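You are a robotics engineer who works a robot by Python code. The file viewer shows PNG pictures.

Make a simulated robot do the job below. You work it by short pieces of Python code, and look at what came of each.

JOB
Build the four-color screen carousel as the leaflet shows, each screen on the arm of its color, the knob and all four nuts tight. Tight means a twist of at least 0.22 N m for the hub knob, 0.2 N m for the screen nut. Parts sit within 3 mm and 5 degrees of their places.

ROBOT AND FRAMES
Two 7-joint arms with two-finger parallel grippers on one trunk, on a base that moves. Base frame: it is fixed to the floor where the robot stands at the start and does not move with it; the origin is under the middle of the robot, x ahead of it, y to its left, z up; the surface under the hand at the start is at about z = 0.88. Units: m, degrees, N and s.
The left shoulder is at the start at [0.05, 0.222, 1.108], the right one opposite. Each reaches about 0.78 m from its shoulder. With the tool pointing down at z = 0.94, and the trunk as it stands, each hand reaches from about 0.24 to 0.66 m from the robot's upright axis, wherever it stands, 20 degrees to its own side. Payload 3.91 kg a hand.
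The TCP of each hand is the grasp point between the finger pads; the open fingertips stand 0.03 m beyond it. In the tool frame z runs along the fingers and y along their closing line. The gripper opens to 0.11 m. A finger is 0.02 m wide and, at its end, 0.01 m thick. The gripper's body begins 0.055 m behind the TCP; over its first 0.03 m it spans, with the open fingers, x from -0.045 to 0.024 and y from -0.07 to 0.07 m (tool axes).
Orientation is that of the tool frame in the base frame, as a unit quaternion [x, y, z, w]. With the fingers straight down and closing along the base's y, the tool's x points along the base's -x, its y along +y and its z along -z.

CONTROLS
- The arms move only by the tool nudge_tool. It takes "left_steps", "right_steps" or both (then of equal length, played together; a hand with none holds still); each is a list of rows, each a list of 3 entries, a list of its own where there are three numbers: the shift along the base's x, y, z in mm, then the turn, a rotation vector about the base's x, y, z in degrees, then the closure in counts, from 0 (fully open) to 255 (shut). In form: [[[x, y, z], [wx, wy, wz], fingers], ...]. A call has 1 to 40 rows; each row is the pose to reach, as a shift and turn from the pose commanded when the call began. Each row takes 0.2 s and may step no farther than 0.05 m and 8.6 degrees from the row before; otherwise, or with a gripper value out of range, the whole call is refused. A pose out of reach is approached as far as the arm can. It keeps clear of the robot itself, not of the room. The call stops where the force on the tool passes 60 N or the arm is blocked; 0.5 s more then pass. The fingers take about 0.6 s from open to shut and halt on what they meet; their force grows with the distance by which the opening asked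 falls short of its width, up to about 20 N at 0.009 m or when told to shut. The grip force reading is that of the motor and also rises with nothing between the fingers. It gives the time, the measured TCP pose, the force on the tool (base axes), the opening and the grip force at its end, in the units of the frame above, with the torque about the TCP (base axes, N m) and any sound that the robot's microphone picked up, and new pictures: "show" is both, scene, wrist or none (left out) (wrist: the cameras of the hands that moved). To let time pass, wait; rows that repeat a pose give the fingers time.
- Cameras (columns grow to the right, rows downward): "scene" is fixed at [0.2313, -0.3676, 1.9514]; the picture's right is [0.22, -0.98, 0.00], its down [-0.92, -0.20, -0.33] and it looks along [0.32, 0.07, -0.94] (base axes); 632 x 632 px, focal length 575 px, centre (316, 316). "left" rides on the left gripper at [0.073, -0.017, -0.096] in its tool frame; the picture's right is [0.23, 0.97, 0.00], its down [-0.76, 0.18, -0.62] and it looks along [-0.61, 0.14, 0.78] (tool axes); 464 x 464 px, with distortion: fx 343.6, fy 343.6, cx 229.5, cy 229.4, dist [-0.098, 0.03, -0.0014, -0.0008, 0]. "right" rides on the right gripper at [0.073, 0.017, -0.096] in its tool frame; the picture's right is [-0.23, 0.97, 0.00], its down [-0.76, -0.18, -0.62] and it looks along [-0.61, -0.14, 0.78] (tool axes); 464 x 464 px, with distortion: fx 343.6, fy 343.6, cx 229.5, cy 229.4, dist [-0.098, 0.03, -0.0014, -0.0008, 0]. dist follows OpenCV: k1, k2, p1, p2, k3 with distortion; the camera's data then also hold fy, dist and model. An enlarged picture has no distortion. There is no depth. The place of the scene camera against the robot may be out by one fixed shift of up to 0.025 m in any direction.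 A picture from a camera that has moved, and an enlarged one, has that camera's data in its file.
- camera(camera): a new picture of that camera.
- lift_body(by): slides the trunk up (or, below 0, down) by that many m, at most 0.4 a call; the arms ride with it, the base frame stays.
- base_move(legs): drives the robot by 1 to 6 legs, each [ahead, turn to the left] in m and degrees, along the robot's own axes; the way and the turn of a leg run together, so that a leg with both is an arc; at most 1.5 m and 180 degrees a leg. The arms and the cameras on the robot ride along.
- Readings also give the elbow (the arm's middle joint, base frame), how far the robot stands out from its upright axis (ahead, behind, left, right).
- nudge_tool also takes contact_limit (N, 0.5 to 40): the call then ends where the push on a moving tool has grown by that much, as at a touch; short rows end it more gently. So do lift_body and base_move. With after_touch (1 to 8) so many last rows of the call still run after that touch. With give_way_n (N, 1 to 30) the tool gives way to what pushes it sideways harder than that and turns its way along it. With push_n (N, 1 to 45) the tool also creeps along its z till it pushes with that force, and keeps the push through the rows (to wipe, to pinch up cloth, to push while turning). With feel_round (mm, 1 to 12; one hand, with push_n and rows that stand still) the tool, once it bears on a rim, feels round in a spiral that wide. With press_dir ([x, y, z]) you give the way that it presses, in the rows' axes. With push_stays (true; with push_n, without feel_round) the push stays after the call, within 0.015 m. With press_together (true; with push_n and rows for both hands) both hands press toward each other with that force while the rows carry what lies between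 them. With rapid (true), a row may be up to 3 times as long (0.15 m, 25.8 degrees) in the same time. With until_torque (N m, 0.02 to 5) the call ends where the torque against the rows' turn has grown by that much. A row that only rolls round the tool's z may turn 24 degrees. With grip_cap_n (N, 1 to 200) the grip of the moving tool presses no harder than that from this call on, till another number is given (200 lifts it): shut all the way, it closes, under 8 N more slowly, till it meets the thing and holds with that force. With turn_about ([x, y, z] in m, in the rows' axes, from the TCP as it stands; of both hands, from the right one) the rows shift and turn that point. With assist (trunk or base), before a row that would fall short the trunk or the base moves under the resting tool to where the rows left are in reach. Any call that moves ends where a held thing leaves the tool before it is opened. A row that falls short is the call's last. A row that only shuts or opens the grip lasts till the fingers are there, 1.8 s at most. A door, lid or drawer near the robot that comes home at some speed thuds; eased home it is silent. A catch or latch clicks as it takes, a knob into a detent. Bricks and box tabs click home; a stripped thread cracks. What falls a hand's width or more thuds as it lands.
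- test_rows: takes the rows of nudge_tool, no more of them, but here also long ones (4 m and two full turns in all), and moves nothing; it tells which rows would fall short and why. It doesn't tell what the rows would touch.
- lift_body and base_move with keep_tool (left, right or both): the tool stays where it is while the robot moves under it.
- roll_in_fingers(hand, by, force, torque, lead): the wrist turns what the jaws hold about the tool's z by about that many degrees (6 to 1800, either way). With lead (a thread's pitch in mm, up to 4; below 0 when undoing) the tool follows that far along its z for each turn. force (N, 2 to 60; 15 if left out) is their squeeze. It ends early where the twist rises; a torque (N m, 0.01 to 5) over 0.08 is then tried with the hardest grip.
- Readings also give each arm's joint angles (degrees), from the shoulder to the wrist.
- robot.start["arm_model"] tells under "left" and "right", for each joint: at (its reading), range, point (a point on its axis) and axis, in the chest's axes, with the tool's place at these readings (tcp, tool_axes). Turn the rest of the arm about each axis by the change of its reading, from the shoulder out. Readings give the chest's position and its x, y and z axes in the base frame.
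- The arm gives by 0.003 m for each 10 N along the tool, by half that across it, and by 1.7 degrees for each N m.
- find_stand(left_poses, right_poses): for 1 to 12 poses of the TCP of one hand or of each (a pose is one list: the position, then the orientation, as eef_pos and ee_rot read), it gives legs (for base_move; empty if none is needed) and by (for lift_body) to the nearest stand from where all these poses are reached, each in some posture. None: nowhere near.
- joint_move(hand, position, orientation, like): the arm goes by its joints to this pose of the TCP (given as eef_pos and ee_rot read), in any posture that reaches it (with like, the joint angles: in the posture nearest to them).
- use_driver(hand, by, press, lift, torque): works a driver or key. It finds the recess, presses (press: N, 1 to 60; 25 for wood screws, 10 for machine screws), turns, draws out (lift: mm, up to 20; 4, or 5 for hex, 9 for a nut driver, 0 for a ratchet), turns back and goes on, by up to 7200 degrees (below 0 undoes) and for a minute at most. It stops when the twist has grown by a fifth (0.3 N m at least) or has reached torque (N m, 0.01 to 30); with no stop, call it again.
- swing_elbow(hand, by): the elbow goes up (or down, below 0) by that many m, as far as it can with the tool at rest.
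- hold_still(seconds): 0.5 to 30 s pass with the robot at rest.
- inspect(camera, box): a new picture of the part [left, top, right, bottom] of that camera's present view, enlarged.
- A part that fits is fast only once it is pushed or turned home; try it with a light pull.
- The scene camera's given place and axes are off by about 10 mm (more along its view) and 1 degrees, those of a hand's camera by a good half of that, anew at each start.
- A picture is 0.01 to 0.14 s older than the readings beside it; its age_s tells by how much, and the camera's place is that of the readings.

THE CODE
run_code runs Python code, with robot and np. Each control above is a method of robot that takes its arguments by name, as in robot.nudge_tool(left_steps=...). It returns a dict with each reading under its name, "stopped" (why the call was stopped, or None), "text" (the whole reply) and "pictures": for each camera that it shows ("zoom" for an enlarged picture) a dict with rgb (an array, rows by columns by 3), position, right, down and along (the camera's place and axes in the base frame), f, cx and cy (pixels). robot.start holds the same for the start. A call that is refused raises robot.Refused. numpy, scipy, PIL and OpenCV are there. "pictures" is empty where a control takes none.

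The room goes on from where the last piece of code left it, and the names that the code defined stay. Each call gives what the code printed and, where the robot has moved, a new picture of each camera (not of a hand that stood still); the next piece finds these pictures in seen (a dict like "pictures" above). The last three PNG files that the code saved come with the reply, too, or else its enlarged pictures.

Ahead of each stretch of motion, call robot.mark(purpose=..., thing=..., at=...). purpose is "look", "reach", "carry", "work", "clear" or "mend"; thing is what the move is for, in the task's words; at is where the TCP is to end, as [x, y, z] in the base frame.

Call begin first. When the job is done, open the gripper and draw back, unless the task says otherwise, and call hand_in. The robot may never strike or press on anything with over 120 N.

Request:
begin()

```text
The code runs in /workdir/runs/start0.
clock: 0.0
left_eef_pos: [0.4019, 0.0228, 1.1707]
left_ee_rot: [-0.001, 1.0, 0.001, 0.001]
left_force: [0.8, -0.8, -0.3]
left_ft_torque: [0.0, 0.01, 0.01]
left_opening: 0.1101
left_grip_force: 0.0
left_joint angles: [128.3, 14.0, -94.1, 79.0, -54.2, 101.8, -112.4]
left_elbow: [0.2811, 0.2739, 1.2896]
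right_eef_pos: [0.3411, -0.3157, 1.2063]
right_ee_rot: [0.0, 1.0, 0.0, 0.0]
right_force: [0.3, -0.3, 0.4]
right_ft_torque: [-0.02, 0.0, -0.04]
right_opening: 0.1102
right_grip_force: 0.1
right_joint angles: [-6.6, 132.6, 33.7, 96.5, -43.7, 103.5, -152.1]
right_elbow: [0.0922, -0.4322, 1.3128]
trunk travel left (down, up): [-0.35, 0.132]
robot x, y, heading: [0.0028, -0.0003, -0.3]
stands out: [0.448, 0.293, 0.336, 0.508]
chest position: [-0.0001, -0.0002, 1.1079]
chest axes: [[1.0, 0.0, 0.0], [0.0, 1.0, 0.0], [0.0, 0.0, 1.0]]
at 0 s; pictures: scene, right, left
```

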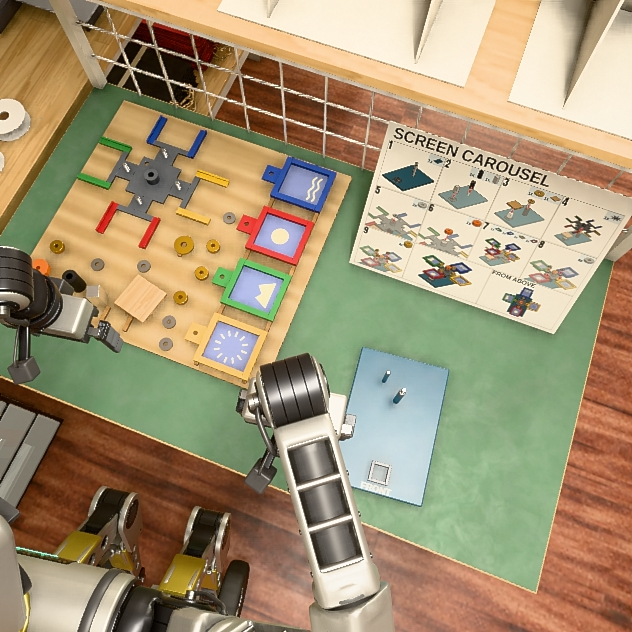

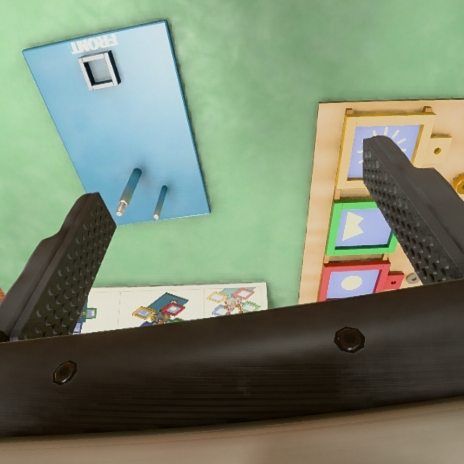

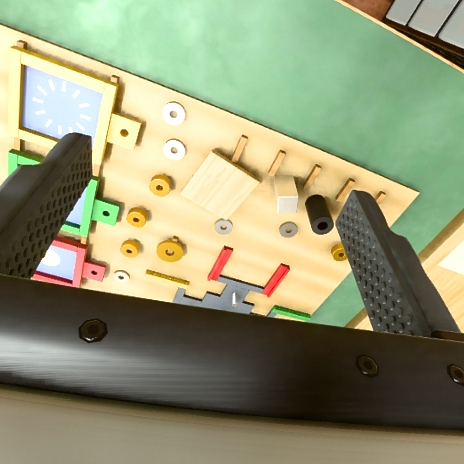

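```python
from PIL import Image
import cv2, json
def sv(p,n): Image.fromarray(p['rgb']).save(n)
r=robot.inspect(camera="scene", box=[345,110,632,345])
print(r['text']); 
z=r['pictures']['zoom']; print({k:(v if k!='rgb' else v.shape) for k,v in z.items()})
sv(z,'a.png')
r=robot.inspect(camera="scene", box=[370,130,510,230]); sv(r['pictures']['zoom'],'b.png')
r=robot.inspect(camera="scene", box=[490,160,632,260]); sv(r['pictures']['zoom'],'c.png')
print(robot.start.keys())
```

```text
2.20 times; it has an f, cx and cy of its own
{'position': array([ 0.2313, -0.3676,  1.9514]), 'right': array([ 0.2162, -0.9763,  0.    ]), 'down': array([-0.9207, -0.2039, -0.3326]), 'along': array([ 0.3248,  0.0719, -0.9431]), 'f': 1265.5, 'cx': -63.9, 'cy': 510.9, 'age_s': 0.073, 'rgb': (632, 632, 3)}
dict_keys(['stopped', 'text', 'clock', 'left_eef_pos', 'left_ee_rot', 'left_force', 'left_ft_torque', 'left_opening', 'left_grip_force', 'left_joint angles', 'left_elbow', 'right_eef_pos', 'right_ee_rot', 'right_force', 'right_ft_torque', 'right_opening', 'right_grip_force', 'right_joint angles', 'right_elbow', 'trunk travel left (down, up)', 'robot x, y, heading', 'stands out', 'chest position', 'chest axes', 'pictures', 'arm_model'])
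at 0 s; pictures: a.png, b.png, c.png
```

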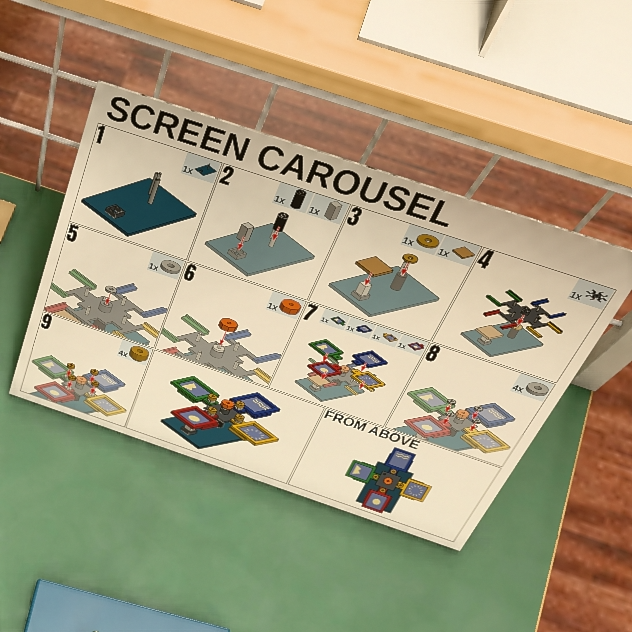

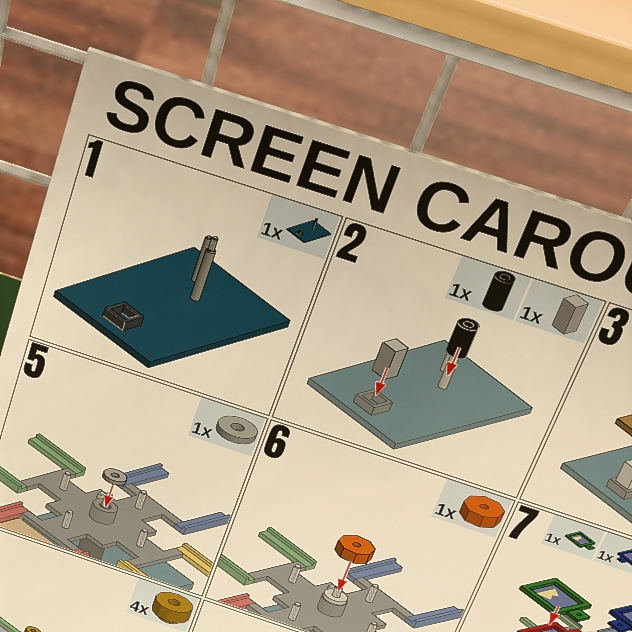

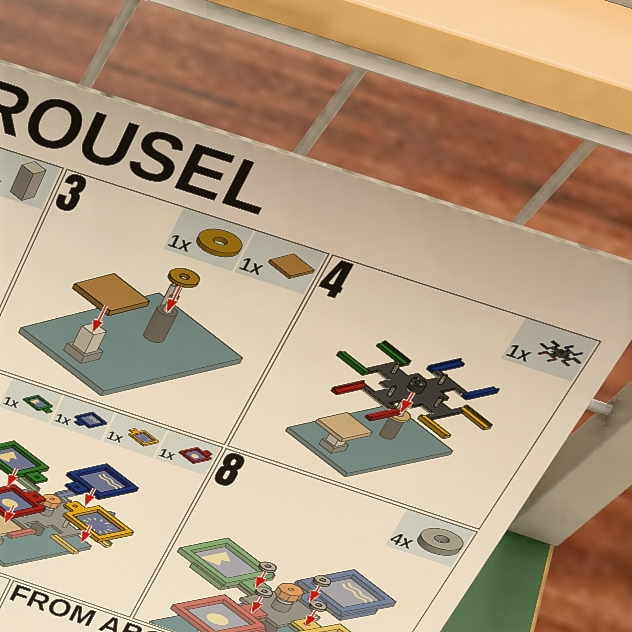

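```python
def zoom(cam,box,n=None):
    r=robot.inspect(camera=cam, box=list(box)); z=r['pictures']['zoom']
    if n: sv(z,n)
    return z
z=zoom('scene',[350,195,455,300],'a.png')
z=zoom('scene',[410,225,515,330],'b.png')
z=zoom('scene',[480,225,585,330],'c.png')
```

```text
at 0 s; pictures: a.png, b.png, c.png
```

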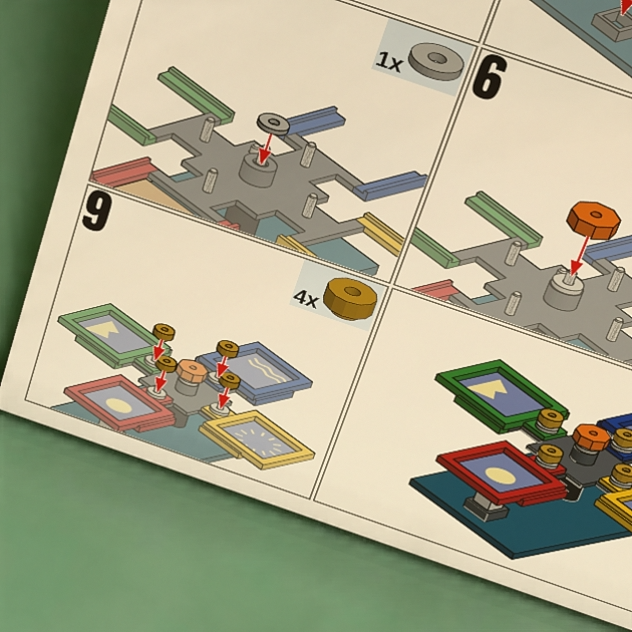

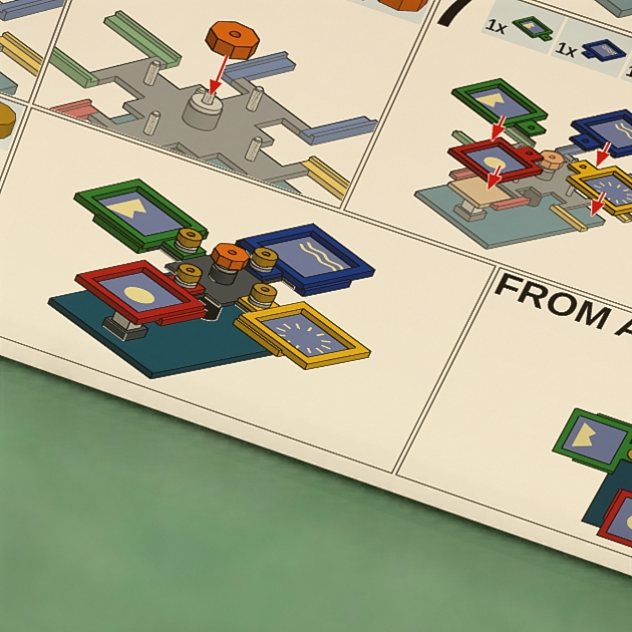

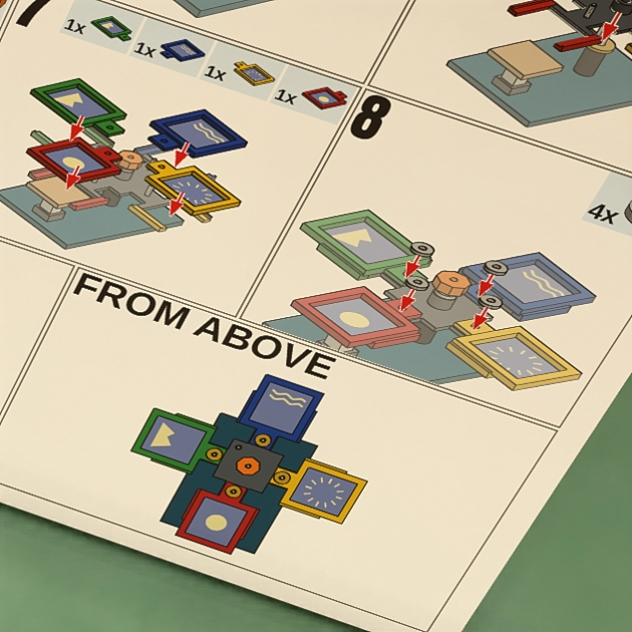

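```python
z=zoom('scene',[20,90,360,430],'a.png')
z=zoom('scene',[20,200,200,380],'b.png')
z=zoom('scene',[320,340,490,510],'c.png')
```

```text
at 0 s; pictures: a.png, b.png, c.png
```

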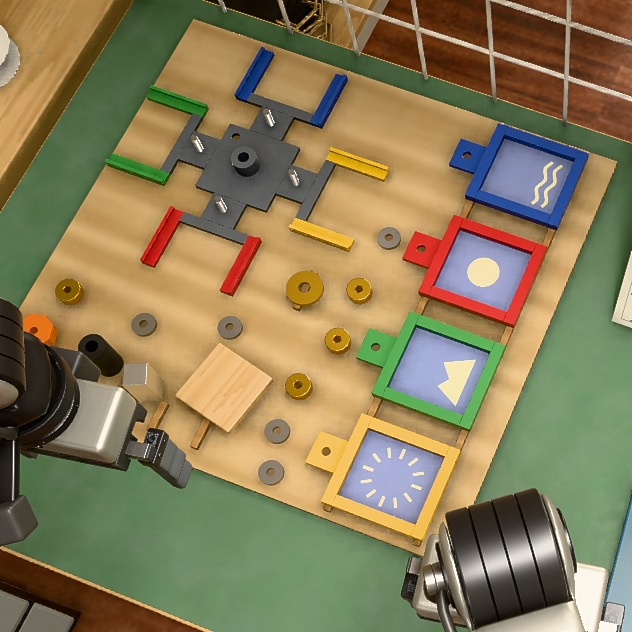

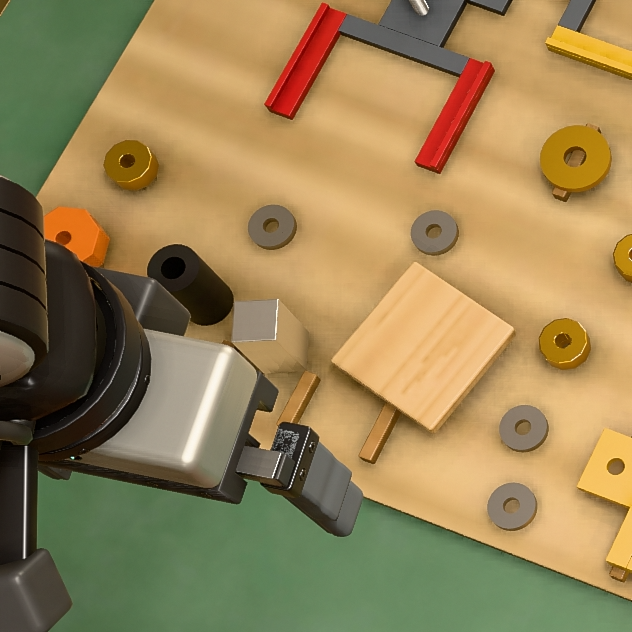

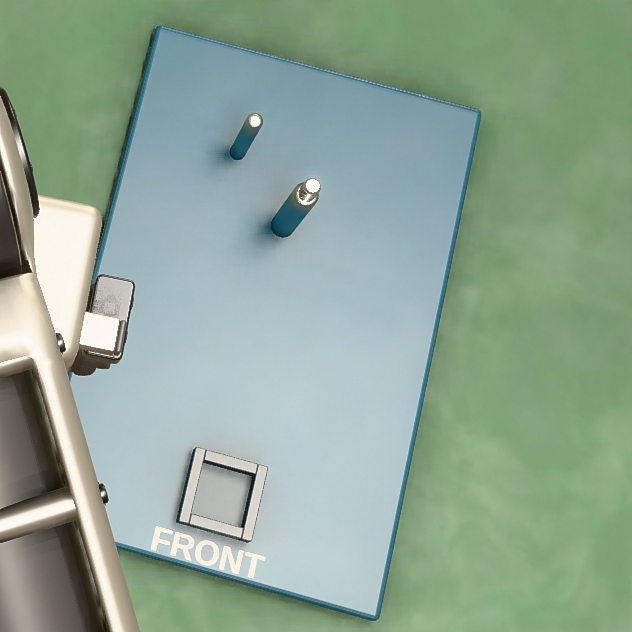

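```python
z=zoom('scene',[70,110,240,260],'a.png')
z=zoom('left',[130,90,380,340],'b.png')
z=zoom('right',[10,10,230,230],'c.png')
```

```text
at 0 s; pictures: a.png, b.png, c.png
```

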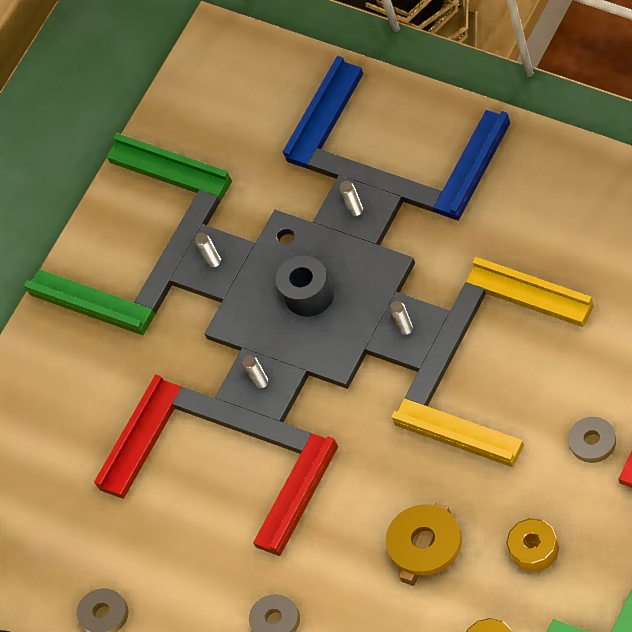

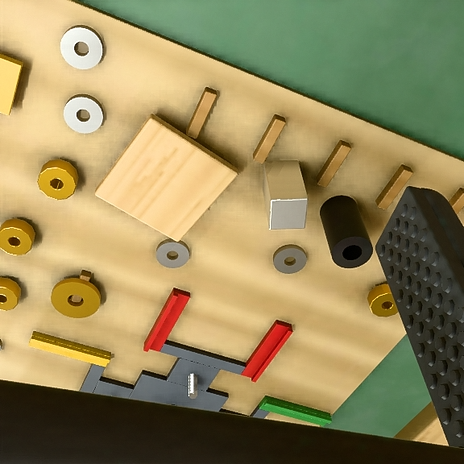

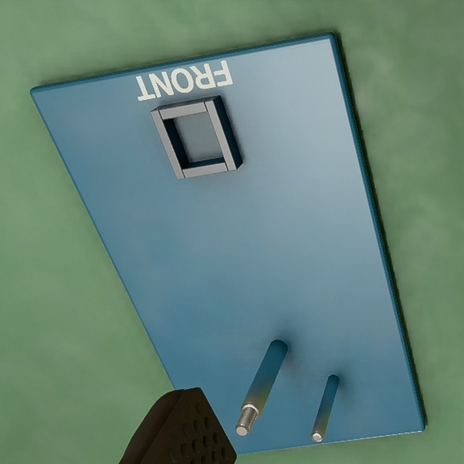

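```python
z=zoom('scene',[430,155,500,225],'a.png')
z=zoom('scene',[490,180,560,250],'b.png')
z=zoom('scene',[545,200,625,280],'c.png')
```

```text
at 0 s; pictures: a.png, b.png, c.png
```

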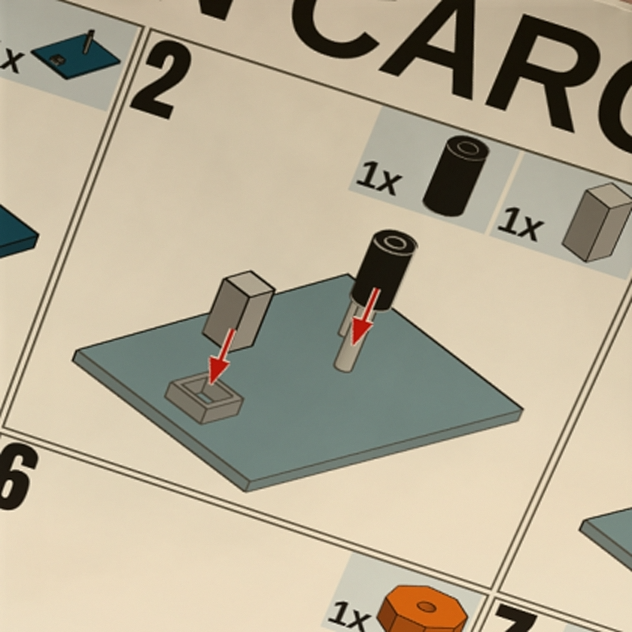

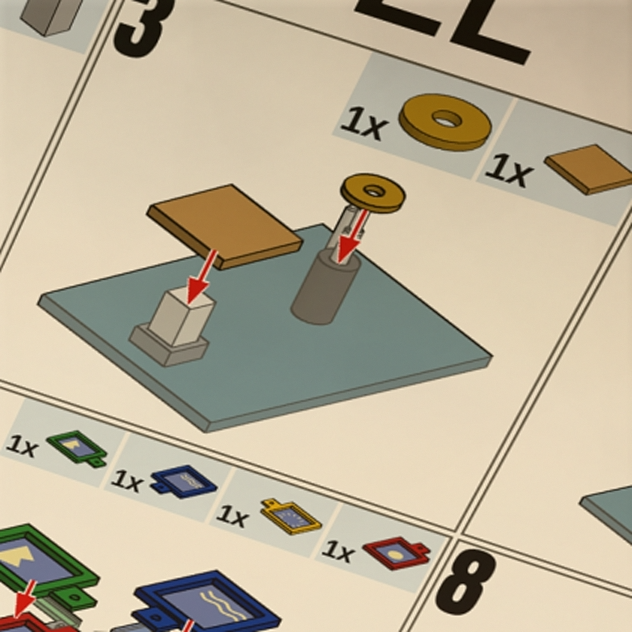

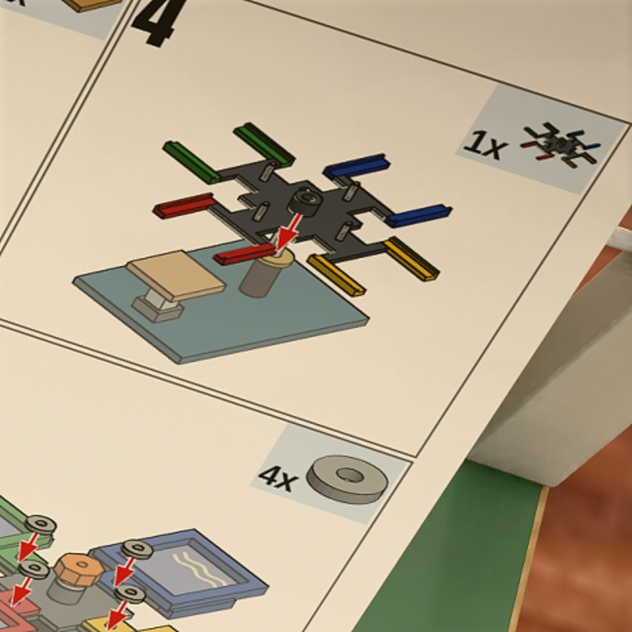

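```python
from scipy.spatial.transform import Rotation as Rot
np.set_printoptions(precision=4,suppress=True,linewidth=150)
S0=robot.start
for k,p in S0['pictures'].items():
    print(k,{a:(b if a!='rgb' else b.shape) for a,b in p.items()})
def ray(p,u,v):
    f=p['f']; fy=p.get('fy',f)
    if 'dist' in p and p['dist'] is not None:
        K=np.array([[f,0,p['cx']],[0,fy,p['cy']],[0,0,1.]])
        x,y=cv2.undistortPoints(np.array([[[u,v]]],float),K,np.array(p['dist'],float))[0,0]
    else: x,y=(u-p['cx'])/f,(v-p['cy'])/fy
    d=x*np.array(p['right'])+y*np.array(p['down'])+np.array(p['along'])
    return np.array(p['position'],float),d/np.linalg.norm(d)
def onz(p,u,v,z):
    o,d=ray(p,u,v); return o+d*(z-o[2])/d[2]
def tri(obs):
    A=np.zeros((3,3));b=np.zeros(3);rs=[ray(*o) for o in obs]
    for o,d in rs:
        M=np.eye(3)-np.outer(d,d);A+=M;b+=M@o
    X=np.linalg.solve(A,b)
    return X,[round(float(np.linalg.norm(np.cross(X-o,d))),4) for o,d in rs]
sc=S0['pictures']['scene']; L0=S0['pictures']['left']; R0=S0['pictures']['right']
for n,(u,v) in dict(hub=(153,181),w1=(97,264),w2=(144,266),w3=(229,217),w4=(169,322),w5=(166,344),n1=(57,246),n2=(213,246),n3=(201,273),n4=(180,297),brass=(184,245),platen=(141,298),knob=(40,267),sleeve=(79,286),post=(99,300),axle=(396,402),pin=(384,381),sock=(380,472),blue=(307,185),red=(280,236),green=(257,290),yellow=(231,348)).items():
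    print(n,onz(sc,u,v,0.885))
print(robot.start['arm_model'])
```

```text
scene {'position': array([ 0.2313, -0.3676,  1.9514]), 'right': array([ 0.2162, -0.9763,  0.    ]), 'down': array([-0.9207, -0.2039, -0.3326]), 'along': array([ 0.3248,  0.0719, -0.9431]), 'f': 574.7, 'cx': 316.0, 'cy': 316.0, 'age_s': 0.073, 'rgb': (632, 632, 3)}
right {'position': array([ 0.2688, -0.2993,  1.3019]), 'right': array([ 0.2282,  0.9736, -0.0001]), 'down': array([ 0.7612, -0.1784,  0.6235]), 'along': array([ 0.6069, -0.1424, -0.7819]), 'f': 343.6, 'cx': 229.5, 'cy': 229.4, 'fy': 343.6, 'dist': array([-0.098 ,  0.03  , -0.0014, -0.0008,  0.    ]), 'model': 'radial', 'age_s': 0.096, 'rgb': (464, 464, 3)}
left {'position': array([0.3288, 0.006 , 1.2654]), 'right': array([-0.2293,  0.9734, -0.0018]), 'down': array([0.7605, 0.1802, 0.6238]), 'along': array([ 0.6075,  0.1416, -0.7817]), 'f': 343.6, 'cx': 229.5, 'cy': 229.4, 'fy': 343.6, 'dist': array([-0.098 ,  0.03  , -0.0014, -0.0008,  0.    ]), 'model': 'radial', 'age_s': 0.074, 'rgb': (464, 464, 3)}
hub [0.8228 0.1215 0.885 ]
w1 [0.6117 0.1725 0.885 ]
w2 [0.6282 0.0778 0.885 ]
w3 [ 0.7739 -0.0608  0.885 ]
w4 [ 0.5241 -0.0077  0.885 ]
w5 [ 0.4798 -0.0154  0.885 ]
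n1 [0.6324 0.2665 0.885 ]
n2 [ 0.7018 -0.0466  0.885 ]
n3 [ 0.6383 -0.0395  0.885 ]
n4 [ 0.5792 -0.0133  0.885 ]
brass [0.6911 0.0123 0.885 ]
platen [0.5604 0.0618 0.885 ]
knob [0.5804 0.2831 0.885 ]
sleeve [0.5581 0.1913 0.885 ]
post [0.5383 0.142  0.885 ]
axle [ 0.4645 -0.4691  0.885 ]
pin [ 0.4991 -0.4401  0.885 ]
sock [ 0.3334 -0.4627  0.885 ]
blue [ 0.8846 -0.2032  0.885 ]
red [ 0.7538 -0.1756  0.885 ]
green [ 0.6269 -0.1592  0.885 ]
yellow [ 0.4992 -0.1403  0.885 ]
{'left': {'at': [128.3, 13.95, -94.09, 79.02, -54.23, 101.83, -112.37], 'range': [[-66.0, 170.0], [-23.0, 147.0], [-147.0, 147.0], [2.0, 144.0], [-164.0, 164.0], [-115.0, 115.0], [-172.0, 172.0]], 'point': [[0.05, 0.1578, 0.0], [0.05, 0.2222, 0.0], [0.118, 0.2438, 0.0537], [0.2813, 0.2746, 0.1809], [0.3298, 0.1997, 0.2113], [0.403, 0.0226, 0.2516], [0.4031, 0.0226, 0.1966]], 'axis': [[0.0, -1.0, 0.0], [-0.6198, 0.0, 0.7848], [-0.7616, -0.2411, -0.6015], [0.6047, 0.0691, -0.7934], [-0.3737, 0.9044, -0.206], [0.9241, 0.382, 0.001], [-0.0013, 0.0005, 1.0]], 'slides': [False, False, False, False, False, False, False], 'tcp': [0.4032, 0.0225, 0.0616], 'tool_axes': [[-1.0, -0.0015, -0.0013], [-0.0015, 1.0, -0.0005], [0.0013, -0.0005, -1.0]]}, 'right': {'at': [-6.58, 132.57, 33.73, 96.46, -43.73, 103.47, -152.06], 'range': [[-66.0, 170.0], [-23.0, 147.0], [-147.0, 147.0], [2.0, 144.0], [-164.0, 164.0], [-115.0, 115.0], [-172.0, 172.0]], 'point': [[0.05, -0.1578, 0.0], [0.05, -0.2222, 0.0], [0.0569, -0.288, 0.06], [0.0905, -0.4339, 0.2062], [0.1732, -0.4056, 0.2418], [0.3414, -0.3163, 0.2875], [0.3414, -0.3163, 0.2325]], 'axis': [[0.0, -1.0, 0.0], [-0.9934, 0.0, 0.1146], [0.0775, -0.7364, 0.6721], [-0.4814, 0.5627, 0.672], [0.8588, 0.4561, 0.2333], [-0.469, 0.8832, -0.0003], [0.0005, 0.0, -1.0]], 'slides': [False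, False, False, False, False, False, False], 'tcp': [0.3415, -0.3163, 0.0975], 'tool_axes': [[-1.0, -0.0005, -0.0005], [-0.0005, 1.0, 0.0], [0.0005, 0.0, -1.0]]}}
at 0 s; pictures: none, as the robot has not moved
```

```python
def proj(p,X):
    X=np.asarray(X,float); d=X-np.array(p['position'])
    x=d@np.array(p['right']);y=d@np.array(p['down']);z=d@np.array(p['along'])
    x=x/z;y=y/z
    if 'dist' in p and p['dist'] is not None:
        k1,k2,p1,p2,k3=p['dist'];r2=x*x+y*y;c=1+k1*r2+k2*r2*r2+k3*r2**3
        x,y=x*c+2*p1*x*y+p2*(r2+2*x*x),y*c+p1*(r2+2*y*y)+2*p2*x*y
    return np.stack([p['f']*x+p['cx'],p.get('fy',p['f'])*y+p['cy']],-1)
def ortho(p,xc,yc,half,z,n=800,grid=0.01,name=None):
    # up=+x, left=+y
    s=np.linspace(half,-half,n)
    X,Y=np.meshgrid(xc+s,yc+s,indexing='ij')
    uv=proj(p,np.stack([X,Y,np.full_like(X,z)],-1)).astype(np.float32)
    im=cv2.remap(p['rgb'],uv[...,0],uv[...,1],cv2.INTER_CUBIC)
    if grid:
        for g in np.arange(np.ceil((xc-half)/grid),np.floor((xc+half)/grid)+1):
            r=int(round((xc+half-g*grid)/(2*half)*(n-1))); cv2.line(im,(0,r),(12,r),(255,0,255),1); cv2.putText(im,'%.3f'%(g*grid),(14,r+4),0,0.4,(255,0,255),1)
        for g in np.arange(np.ceil((yc-half)/grid),np.floor((yc+half)/grid)+1):
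            c=int(round((yc+half-g*grid)/(2*half)*(n-1))); cv2.line(im,(c,0),(c,12),(255,0,255),1); cv2.putText(im,'%.3f'%(g*grid),(c-18,24),0,0.4,(255,0,255),1)
    if name: Image.fromarray(im).save(name)
    return im
ortho(sc,0.5,-0.2,0.7,0.88,n=1000,grid=0.1,name='a.png')
for uv in [(0,378),(537,592),(612,262),(100,85)]: print(onz(sc,*uv,0.88))
```

```text
[0.348  0.2745 0.88  ]
[ 0.198  -0.7576  0.88  ]
[ 0.8454 -0.8514  0.88  ]
[1.0435 0.3218 0.88  ]
at 0 s; pictures: a.png
```

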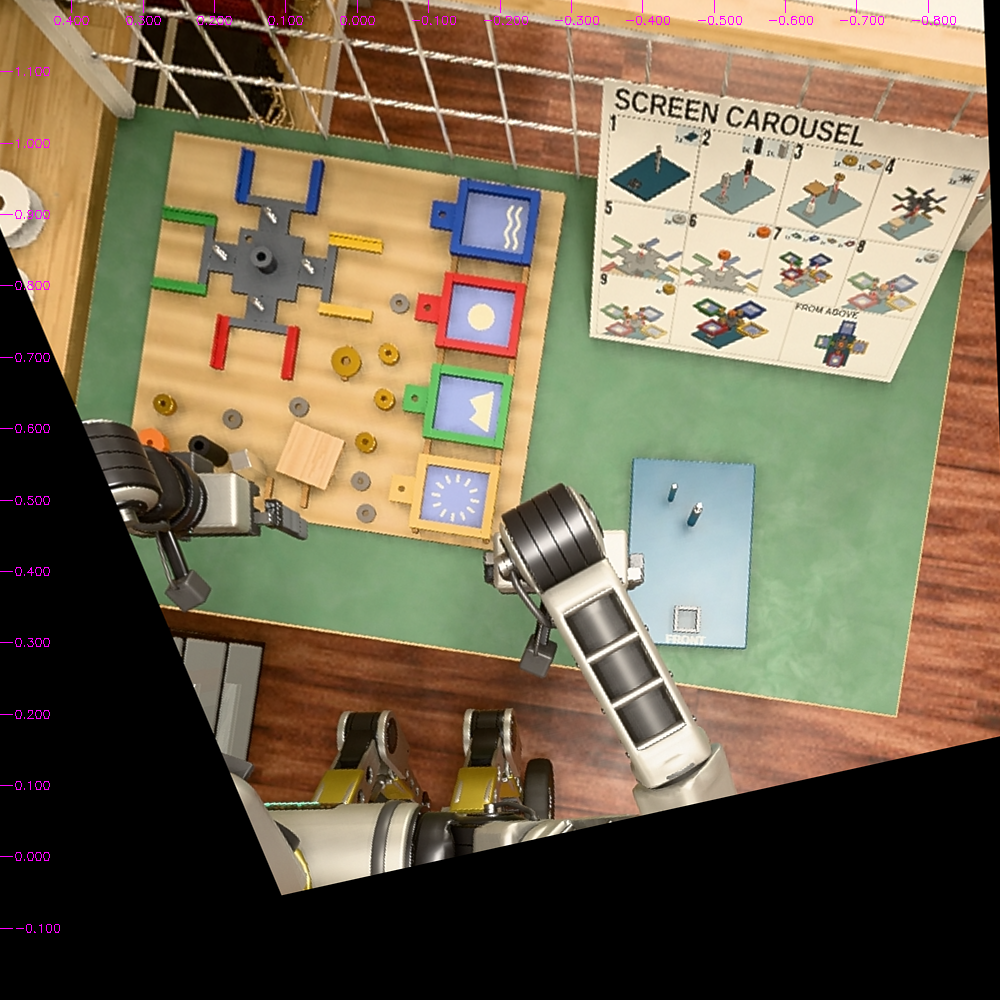

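```python
import time, pickle
def hires(cam,box=None,s=3,size=None):
    N=632 if cam=='scene' else 464
    if box is None: box=[0,0,N,N]
    t=N/s
    l,tp,r_,b=box
    nx=int(np.ceil((r_-l)/(t*0.96)-1e-6)); ny=int(np.ceil((b-tp)/(t*0.96)-1e-6))
    xs=np.linspace(l,r_-t,nx) if nx>1 else [(l+r_-t)/2]; ys=np.linspace(tp,b-t,ny) if ny>1 else [(tp+b-t)/2]
    tiles=[]
    for y in ys:
        for x in xs:
            x0=int(round(min(max(x,0),N-t)));y0=int(round(min(max(y,0),N-t)))
            tiles.append(zoom(cam,[x0,y0,min(N,x0+int(round(t))),min(N,y0+int(round(t)))]))
    return tiles
t0=time.time()
T=hires('left',s=3)
print(time.time()-t0,len(T))
for z in T: print(z['f'],z['cx'],z['cy'],z['rgb'].shape,z['position'],z['along'])
```

```text
9.717945337295532 16
936.5 668.4 667.9 (464, 464, 3) [0.3288 0.006  1.2654] [ 0.6075  0.1416 -0.7817]
961.1 375.8 672.9 (464, 464, 3) [0.3288 0.006  1.2654] [ 0.6075  0.1416 -0.7817]
957.5 72.6 672.1 (464, 464, 3) [0.3288 0.006  1.2654] [ 0.6075  0.1416 -0.7817]
927.7 -217.0 665.1 (464, 464, 3) [0.3288 0.006  1.2654] [ 0.6075  0.1416 -0.7817]
960.1 673.1 375.0 (464, 464, 3) [0.3288 0.006  1.2654] [ 0.6075  0.1416 -0.7817]
1006.5 379.3 378.8 (464, 464, 3) [0.3288 0.006  1.2654] [ 0.6075  0.1416 -0.7817]
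1003.7 69.2 378.6 (464, 464, 3) [0.3288 0.006  1.2654] [ 0.6075  0.1416 -0.7817]
951.4 -221.7 374.2 (464, 464, 3) [0.3288 0.006  1.2654] [ 0.6075  0.1416 -0.7817]
954.4 671.7 72.3 (464, 464, 3) [0.3288 0.006  1.2654] [ 0.6075  0.1416 -0.7817]
1002.6 379.2 68.9 (464, 464, 3) [0.3288 0.006  1.2654] [ 0.6075  0.1416 -0.7817]
999.8 69.3 68.9 (464, 464, 3) [0.3288 0.006  1.2654] [ 0.6075  0.1416 -0.7817]
945.9 -220.2 73.0 (464, 464, 3) [0.3288 0.006  1.2654] [ 0.6075  0.1416 -0.7817]
923.9 664.7 -216.6 (464, 464, 3) [0.3288 0.006  1.2654] [ 0.6075  0.1416 -0.7817]
948.4 374.8 -221.3 (464, 464, 3) [0.3288 0.006  1.2654] [ 0.6075  0.1416 -0.7817]
944.8 73.7 -220.4 (464, 464, 3) [0.3288 0.006  1.2654] [ 0.6075  0.1416 -0.7817]
919.1 -215.0 -215.7 (464, 464, 3) [0.3288 0.006  1.2654] [ 0.6075  0.1416 -0.7817]
at 0 s; pictures: 030_zoom.png, 031_zoom.png, 032_zoom.png
```

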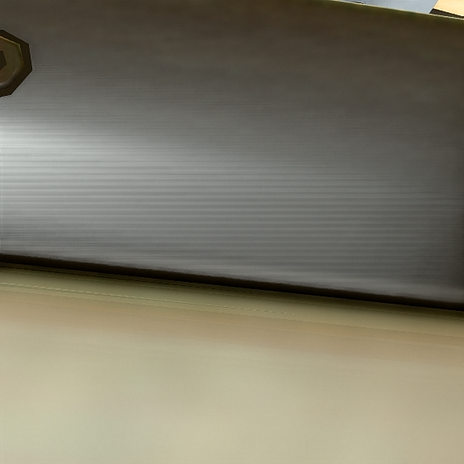

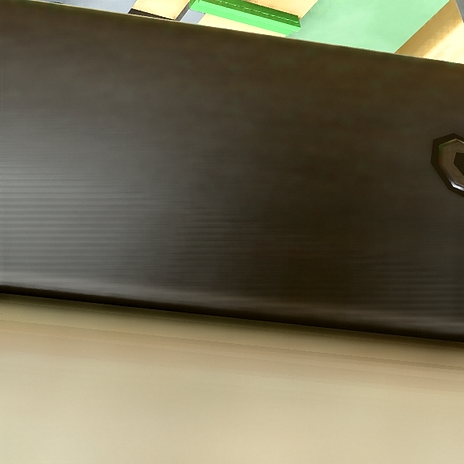

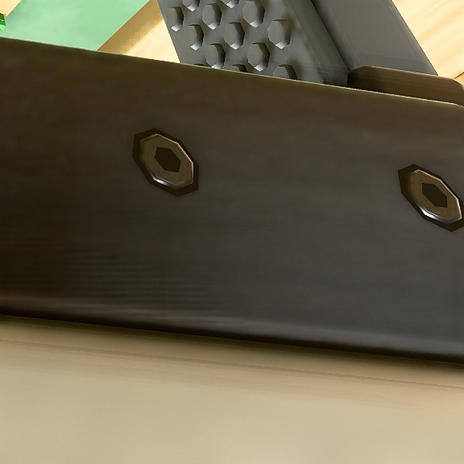

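```python
def stitch(tiles,F):
    lo=np.array([1e9,1e9]);hi=-lo
    for z in tiles:
        h,w=z['rgb'].shape[:2]
        lo=np.minimum(lo,[(0-z['cx'])/z['f'],(0-z['cy'])/z['f']]);hi=np.maximum(hi,[(w-1-z['cx'])/z['f'],(h-1-z['cy'])/z['f']])
    W,H=np.ceil((hi-lo)*F).astype(int); cx,cy=-lo*F
    acc=np.zeros((H,W,3),np.float32);ws=np.zeros((H,W),np.float32)
    for z in tiles:
        h,w=z['rgb'].shape[:2];k=F/z['f']
        M=np.array([[k,0,cx-k*z['cx']],[0,k,cy-k*z['cy']]])
        a=np.minimum(np.arange(w)+1,w-np.arange(w))[None,:]*np.minimum(np.arange(h)+1,h-np.arange(h))[:,None]
        wt=cv2.warpAffine(a.astype(np.float32),M,(W,H))
        acc+=cv2.warpAffine(z['rgb'].astype(np.float32),M,(W,H),flags=cv2.INTER_CUBIC,borderMode=cv2.BORDER_REPLICATE)*wt[...,None];ws+=wt
    o={k:tiles[0][k] for k in('position','right','down','along')}
    o.update(rgb=np.clip(acc/np.maximum(ws,1e-6)[...,None],0,255).astype(np.uint8),f=F,cx=cx,cy=cy)
    return o
def big(cam,box=None,s=3):
    return stitch(hires(cam,box,s),(574.7 if cam=='scene' else 343.6)*s)
PIC={}
PIC['L0']=big('left',[0,0,464,330],4); PIC['R0']=big('right',[0,0,464,330],4)
PIC['S0']=big('scene',[0,90,470,520],5)
for k in PIC: print(k,PIC[k]['rgb'].shape)
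PIC['L0'].update(cam='left',pos=np.array(S0['left_eef_pos']),quat=np.array(S0['left_ee_rot']))
PIC['R0'].update(cam='right',pos=np.array(S0['right_eef_pos']),quat=np.array(S0['right_ee_rot']))
PIC['S0'].update(cam='scene')
def crop(p,c,half,scale=1,name=None,marks=(),tick=None):
    u,v=c; n=int(2*half*scale)
    M=np.array([[scale,0,-(u-half)*scale],[0,scale,-(v-half)*scale]],float)
    im=cv2.warpAffine(p['rgb'],M,(n,n),flags=cv2.INTER_CUBIC)
    tick=tick or (100 if half>250 else 50 if half>100 else 20)
    for g in np.arange(np.ceil((u-half)/tick)*tick,u+half,tick):
        x=int(round((g-u+half)*scale));cv2.line(im,(x,0),(x,10),(255,0,255),1);cv2.putText(im,'%d'%g,(x-14,22),0,0.4,(255,0,255),1)
    for g in np.arange(np.ceil((v-half)/tick)*tick,v+half,tick):
        y=int(round((g-v+half)*scale));cv2.line(im,(0,y),(10,y),(255,0,255),1);cv2.putText(im,'%d'%g,(12,y+4),0,0.4,(255,0,255),1)
    for m in marks:
        cv2.circle(im,(int(round((m[0]-u+half)*scale*16)),int(round((m[1]-v+half)*scale*16))),24,(255,0,0),-1,cv2.LINE_AA,4)
    if name: Image.fromarray(im).save(name)
    return im
ortho(PIC['S0'],0.72,0.03,0.3,0.888,n=1200,grid=0.05,name='a.png')
ortho(PIC['L0'],0.72,0.03,0.3,0.888,n=1200,grid=0.05,name='b.png')
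ortho(PIC['R0'],0.55,-0.3,0.3,0.888,n=1200,grid=0.05,name='c.png')
```

```text
L0 (1420, 1989, 3)
R0 (1420, 1989, 3)
S0 (2149, 2349, 3)
at 0 s; pictures: a.png, b.png, c.png
```

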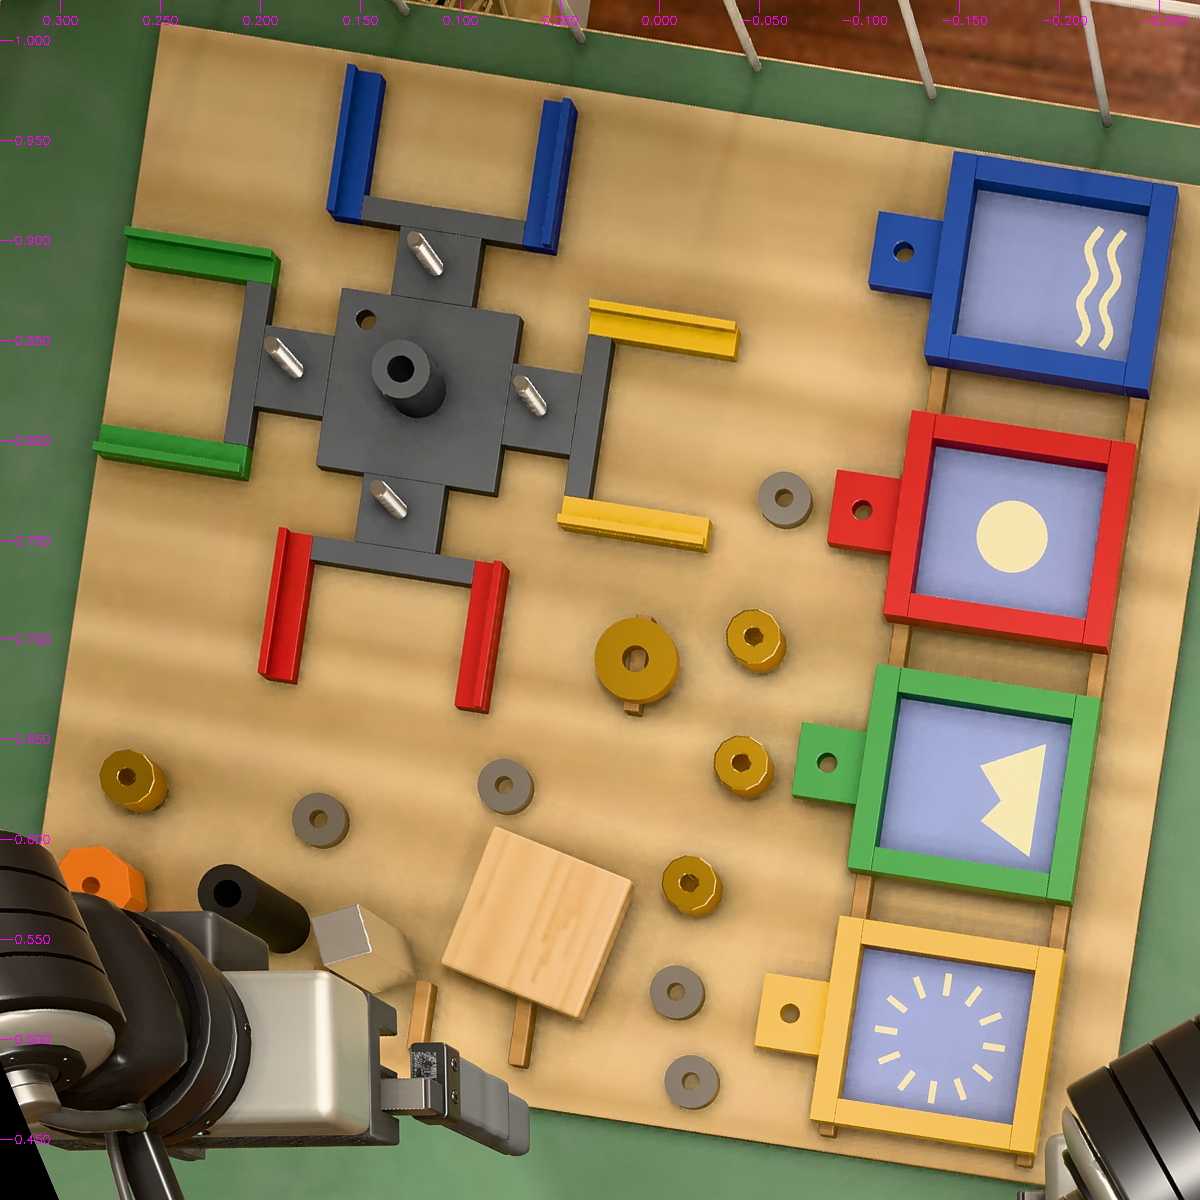

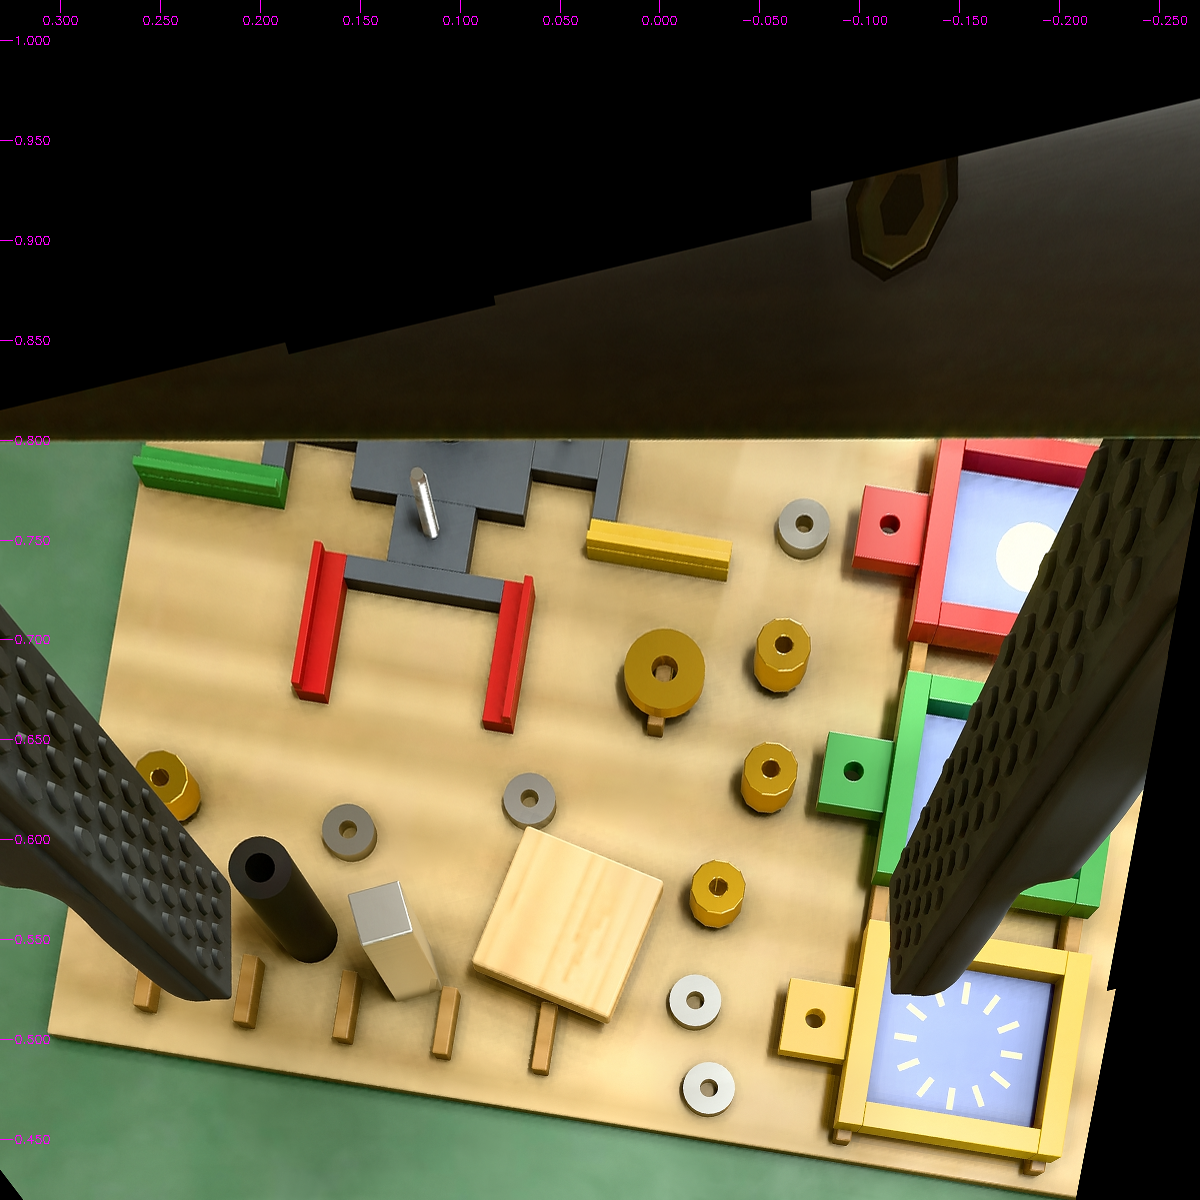

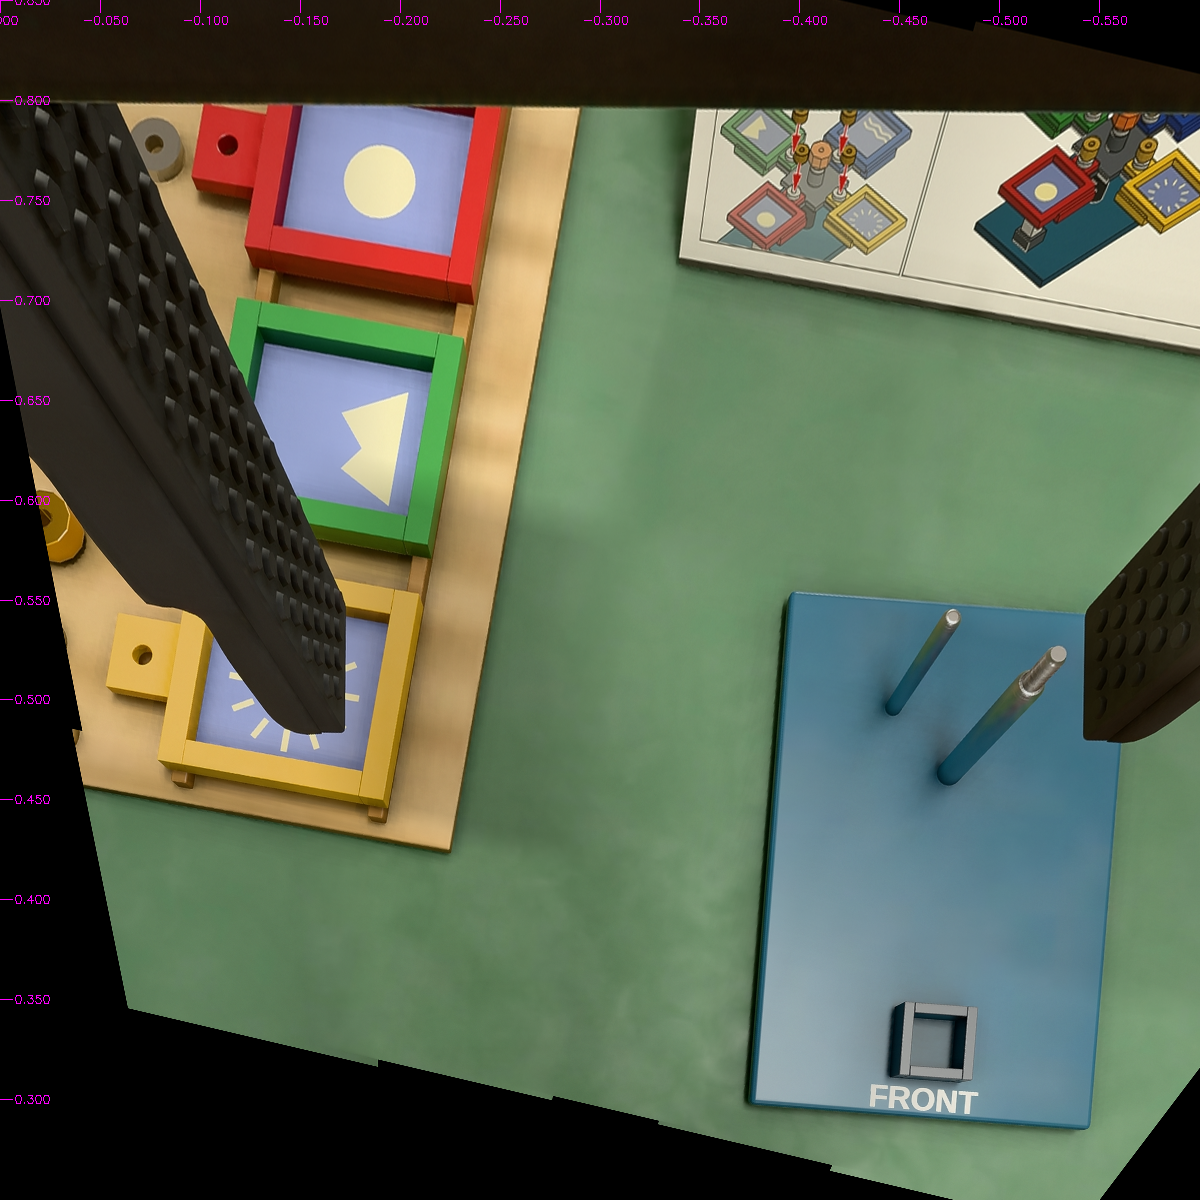

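```python
z=zoom('scene',[0,332,300,632],'a.png')
z=zoom('scene',[0,0,240,240],'b.png')
z=zoom('scene',[332,0,632,300],'c.png')
for uv in [(0,400),(60,420),(20,515)]: print(onz(sc,*uv,0.0),onz(sc,*uv,0.2))
for uv in [(115,487),(205,508),(235,565)]: print(onz(sc,*uv,0.1),onz(sc,*uv,0.5))
for uv in [(60,555),(150,582),(210,605),(290,628)]: print(onz(sc,*uv,0.9),onz(sc,*uv,1.1))
```

```text
[0.3717 0.7715 0.    ] [0.3573 0.6548 0.2   ]
[0.3517 0.5463 0.    ] [0.3393 0.4527 0.2   ]
[0.037 0.562 0.   ] [0.0569 0.4667 0.2   ]
[0.1873 0.259  0.1   ] [0.1968 0.1236 0.5   ]
[ 0.1882 -0.0298  0.1   ] [ 0.1975 -0.1028  0.5   ]
[ 0.0532 -0.1613  0.1   ] [ 0.0917 -0.2059  0.5   ]
[0.0812 0.0427 0.9   ] [ 0.1097 -0.0354  1.1   ]
[ 0.0743 -0.1189  0.9   ] [ 0.1042 -0.1662  1.1   ]
[ 0.0627 -0.2261  0.9   ] [ 0.0948 -0.253   1.1   ]
[ 0.0584 -0.3626  0.9   ] [ 0.0913 -0.3635  1.1   ]
at 0 s; pictures: a.png, b.png, c.png
```

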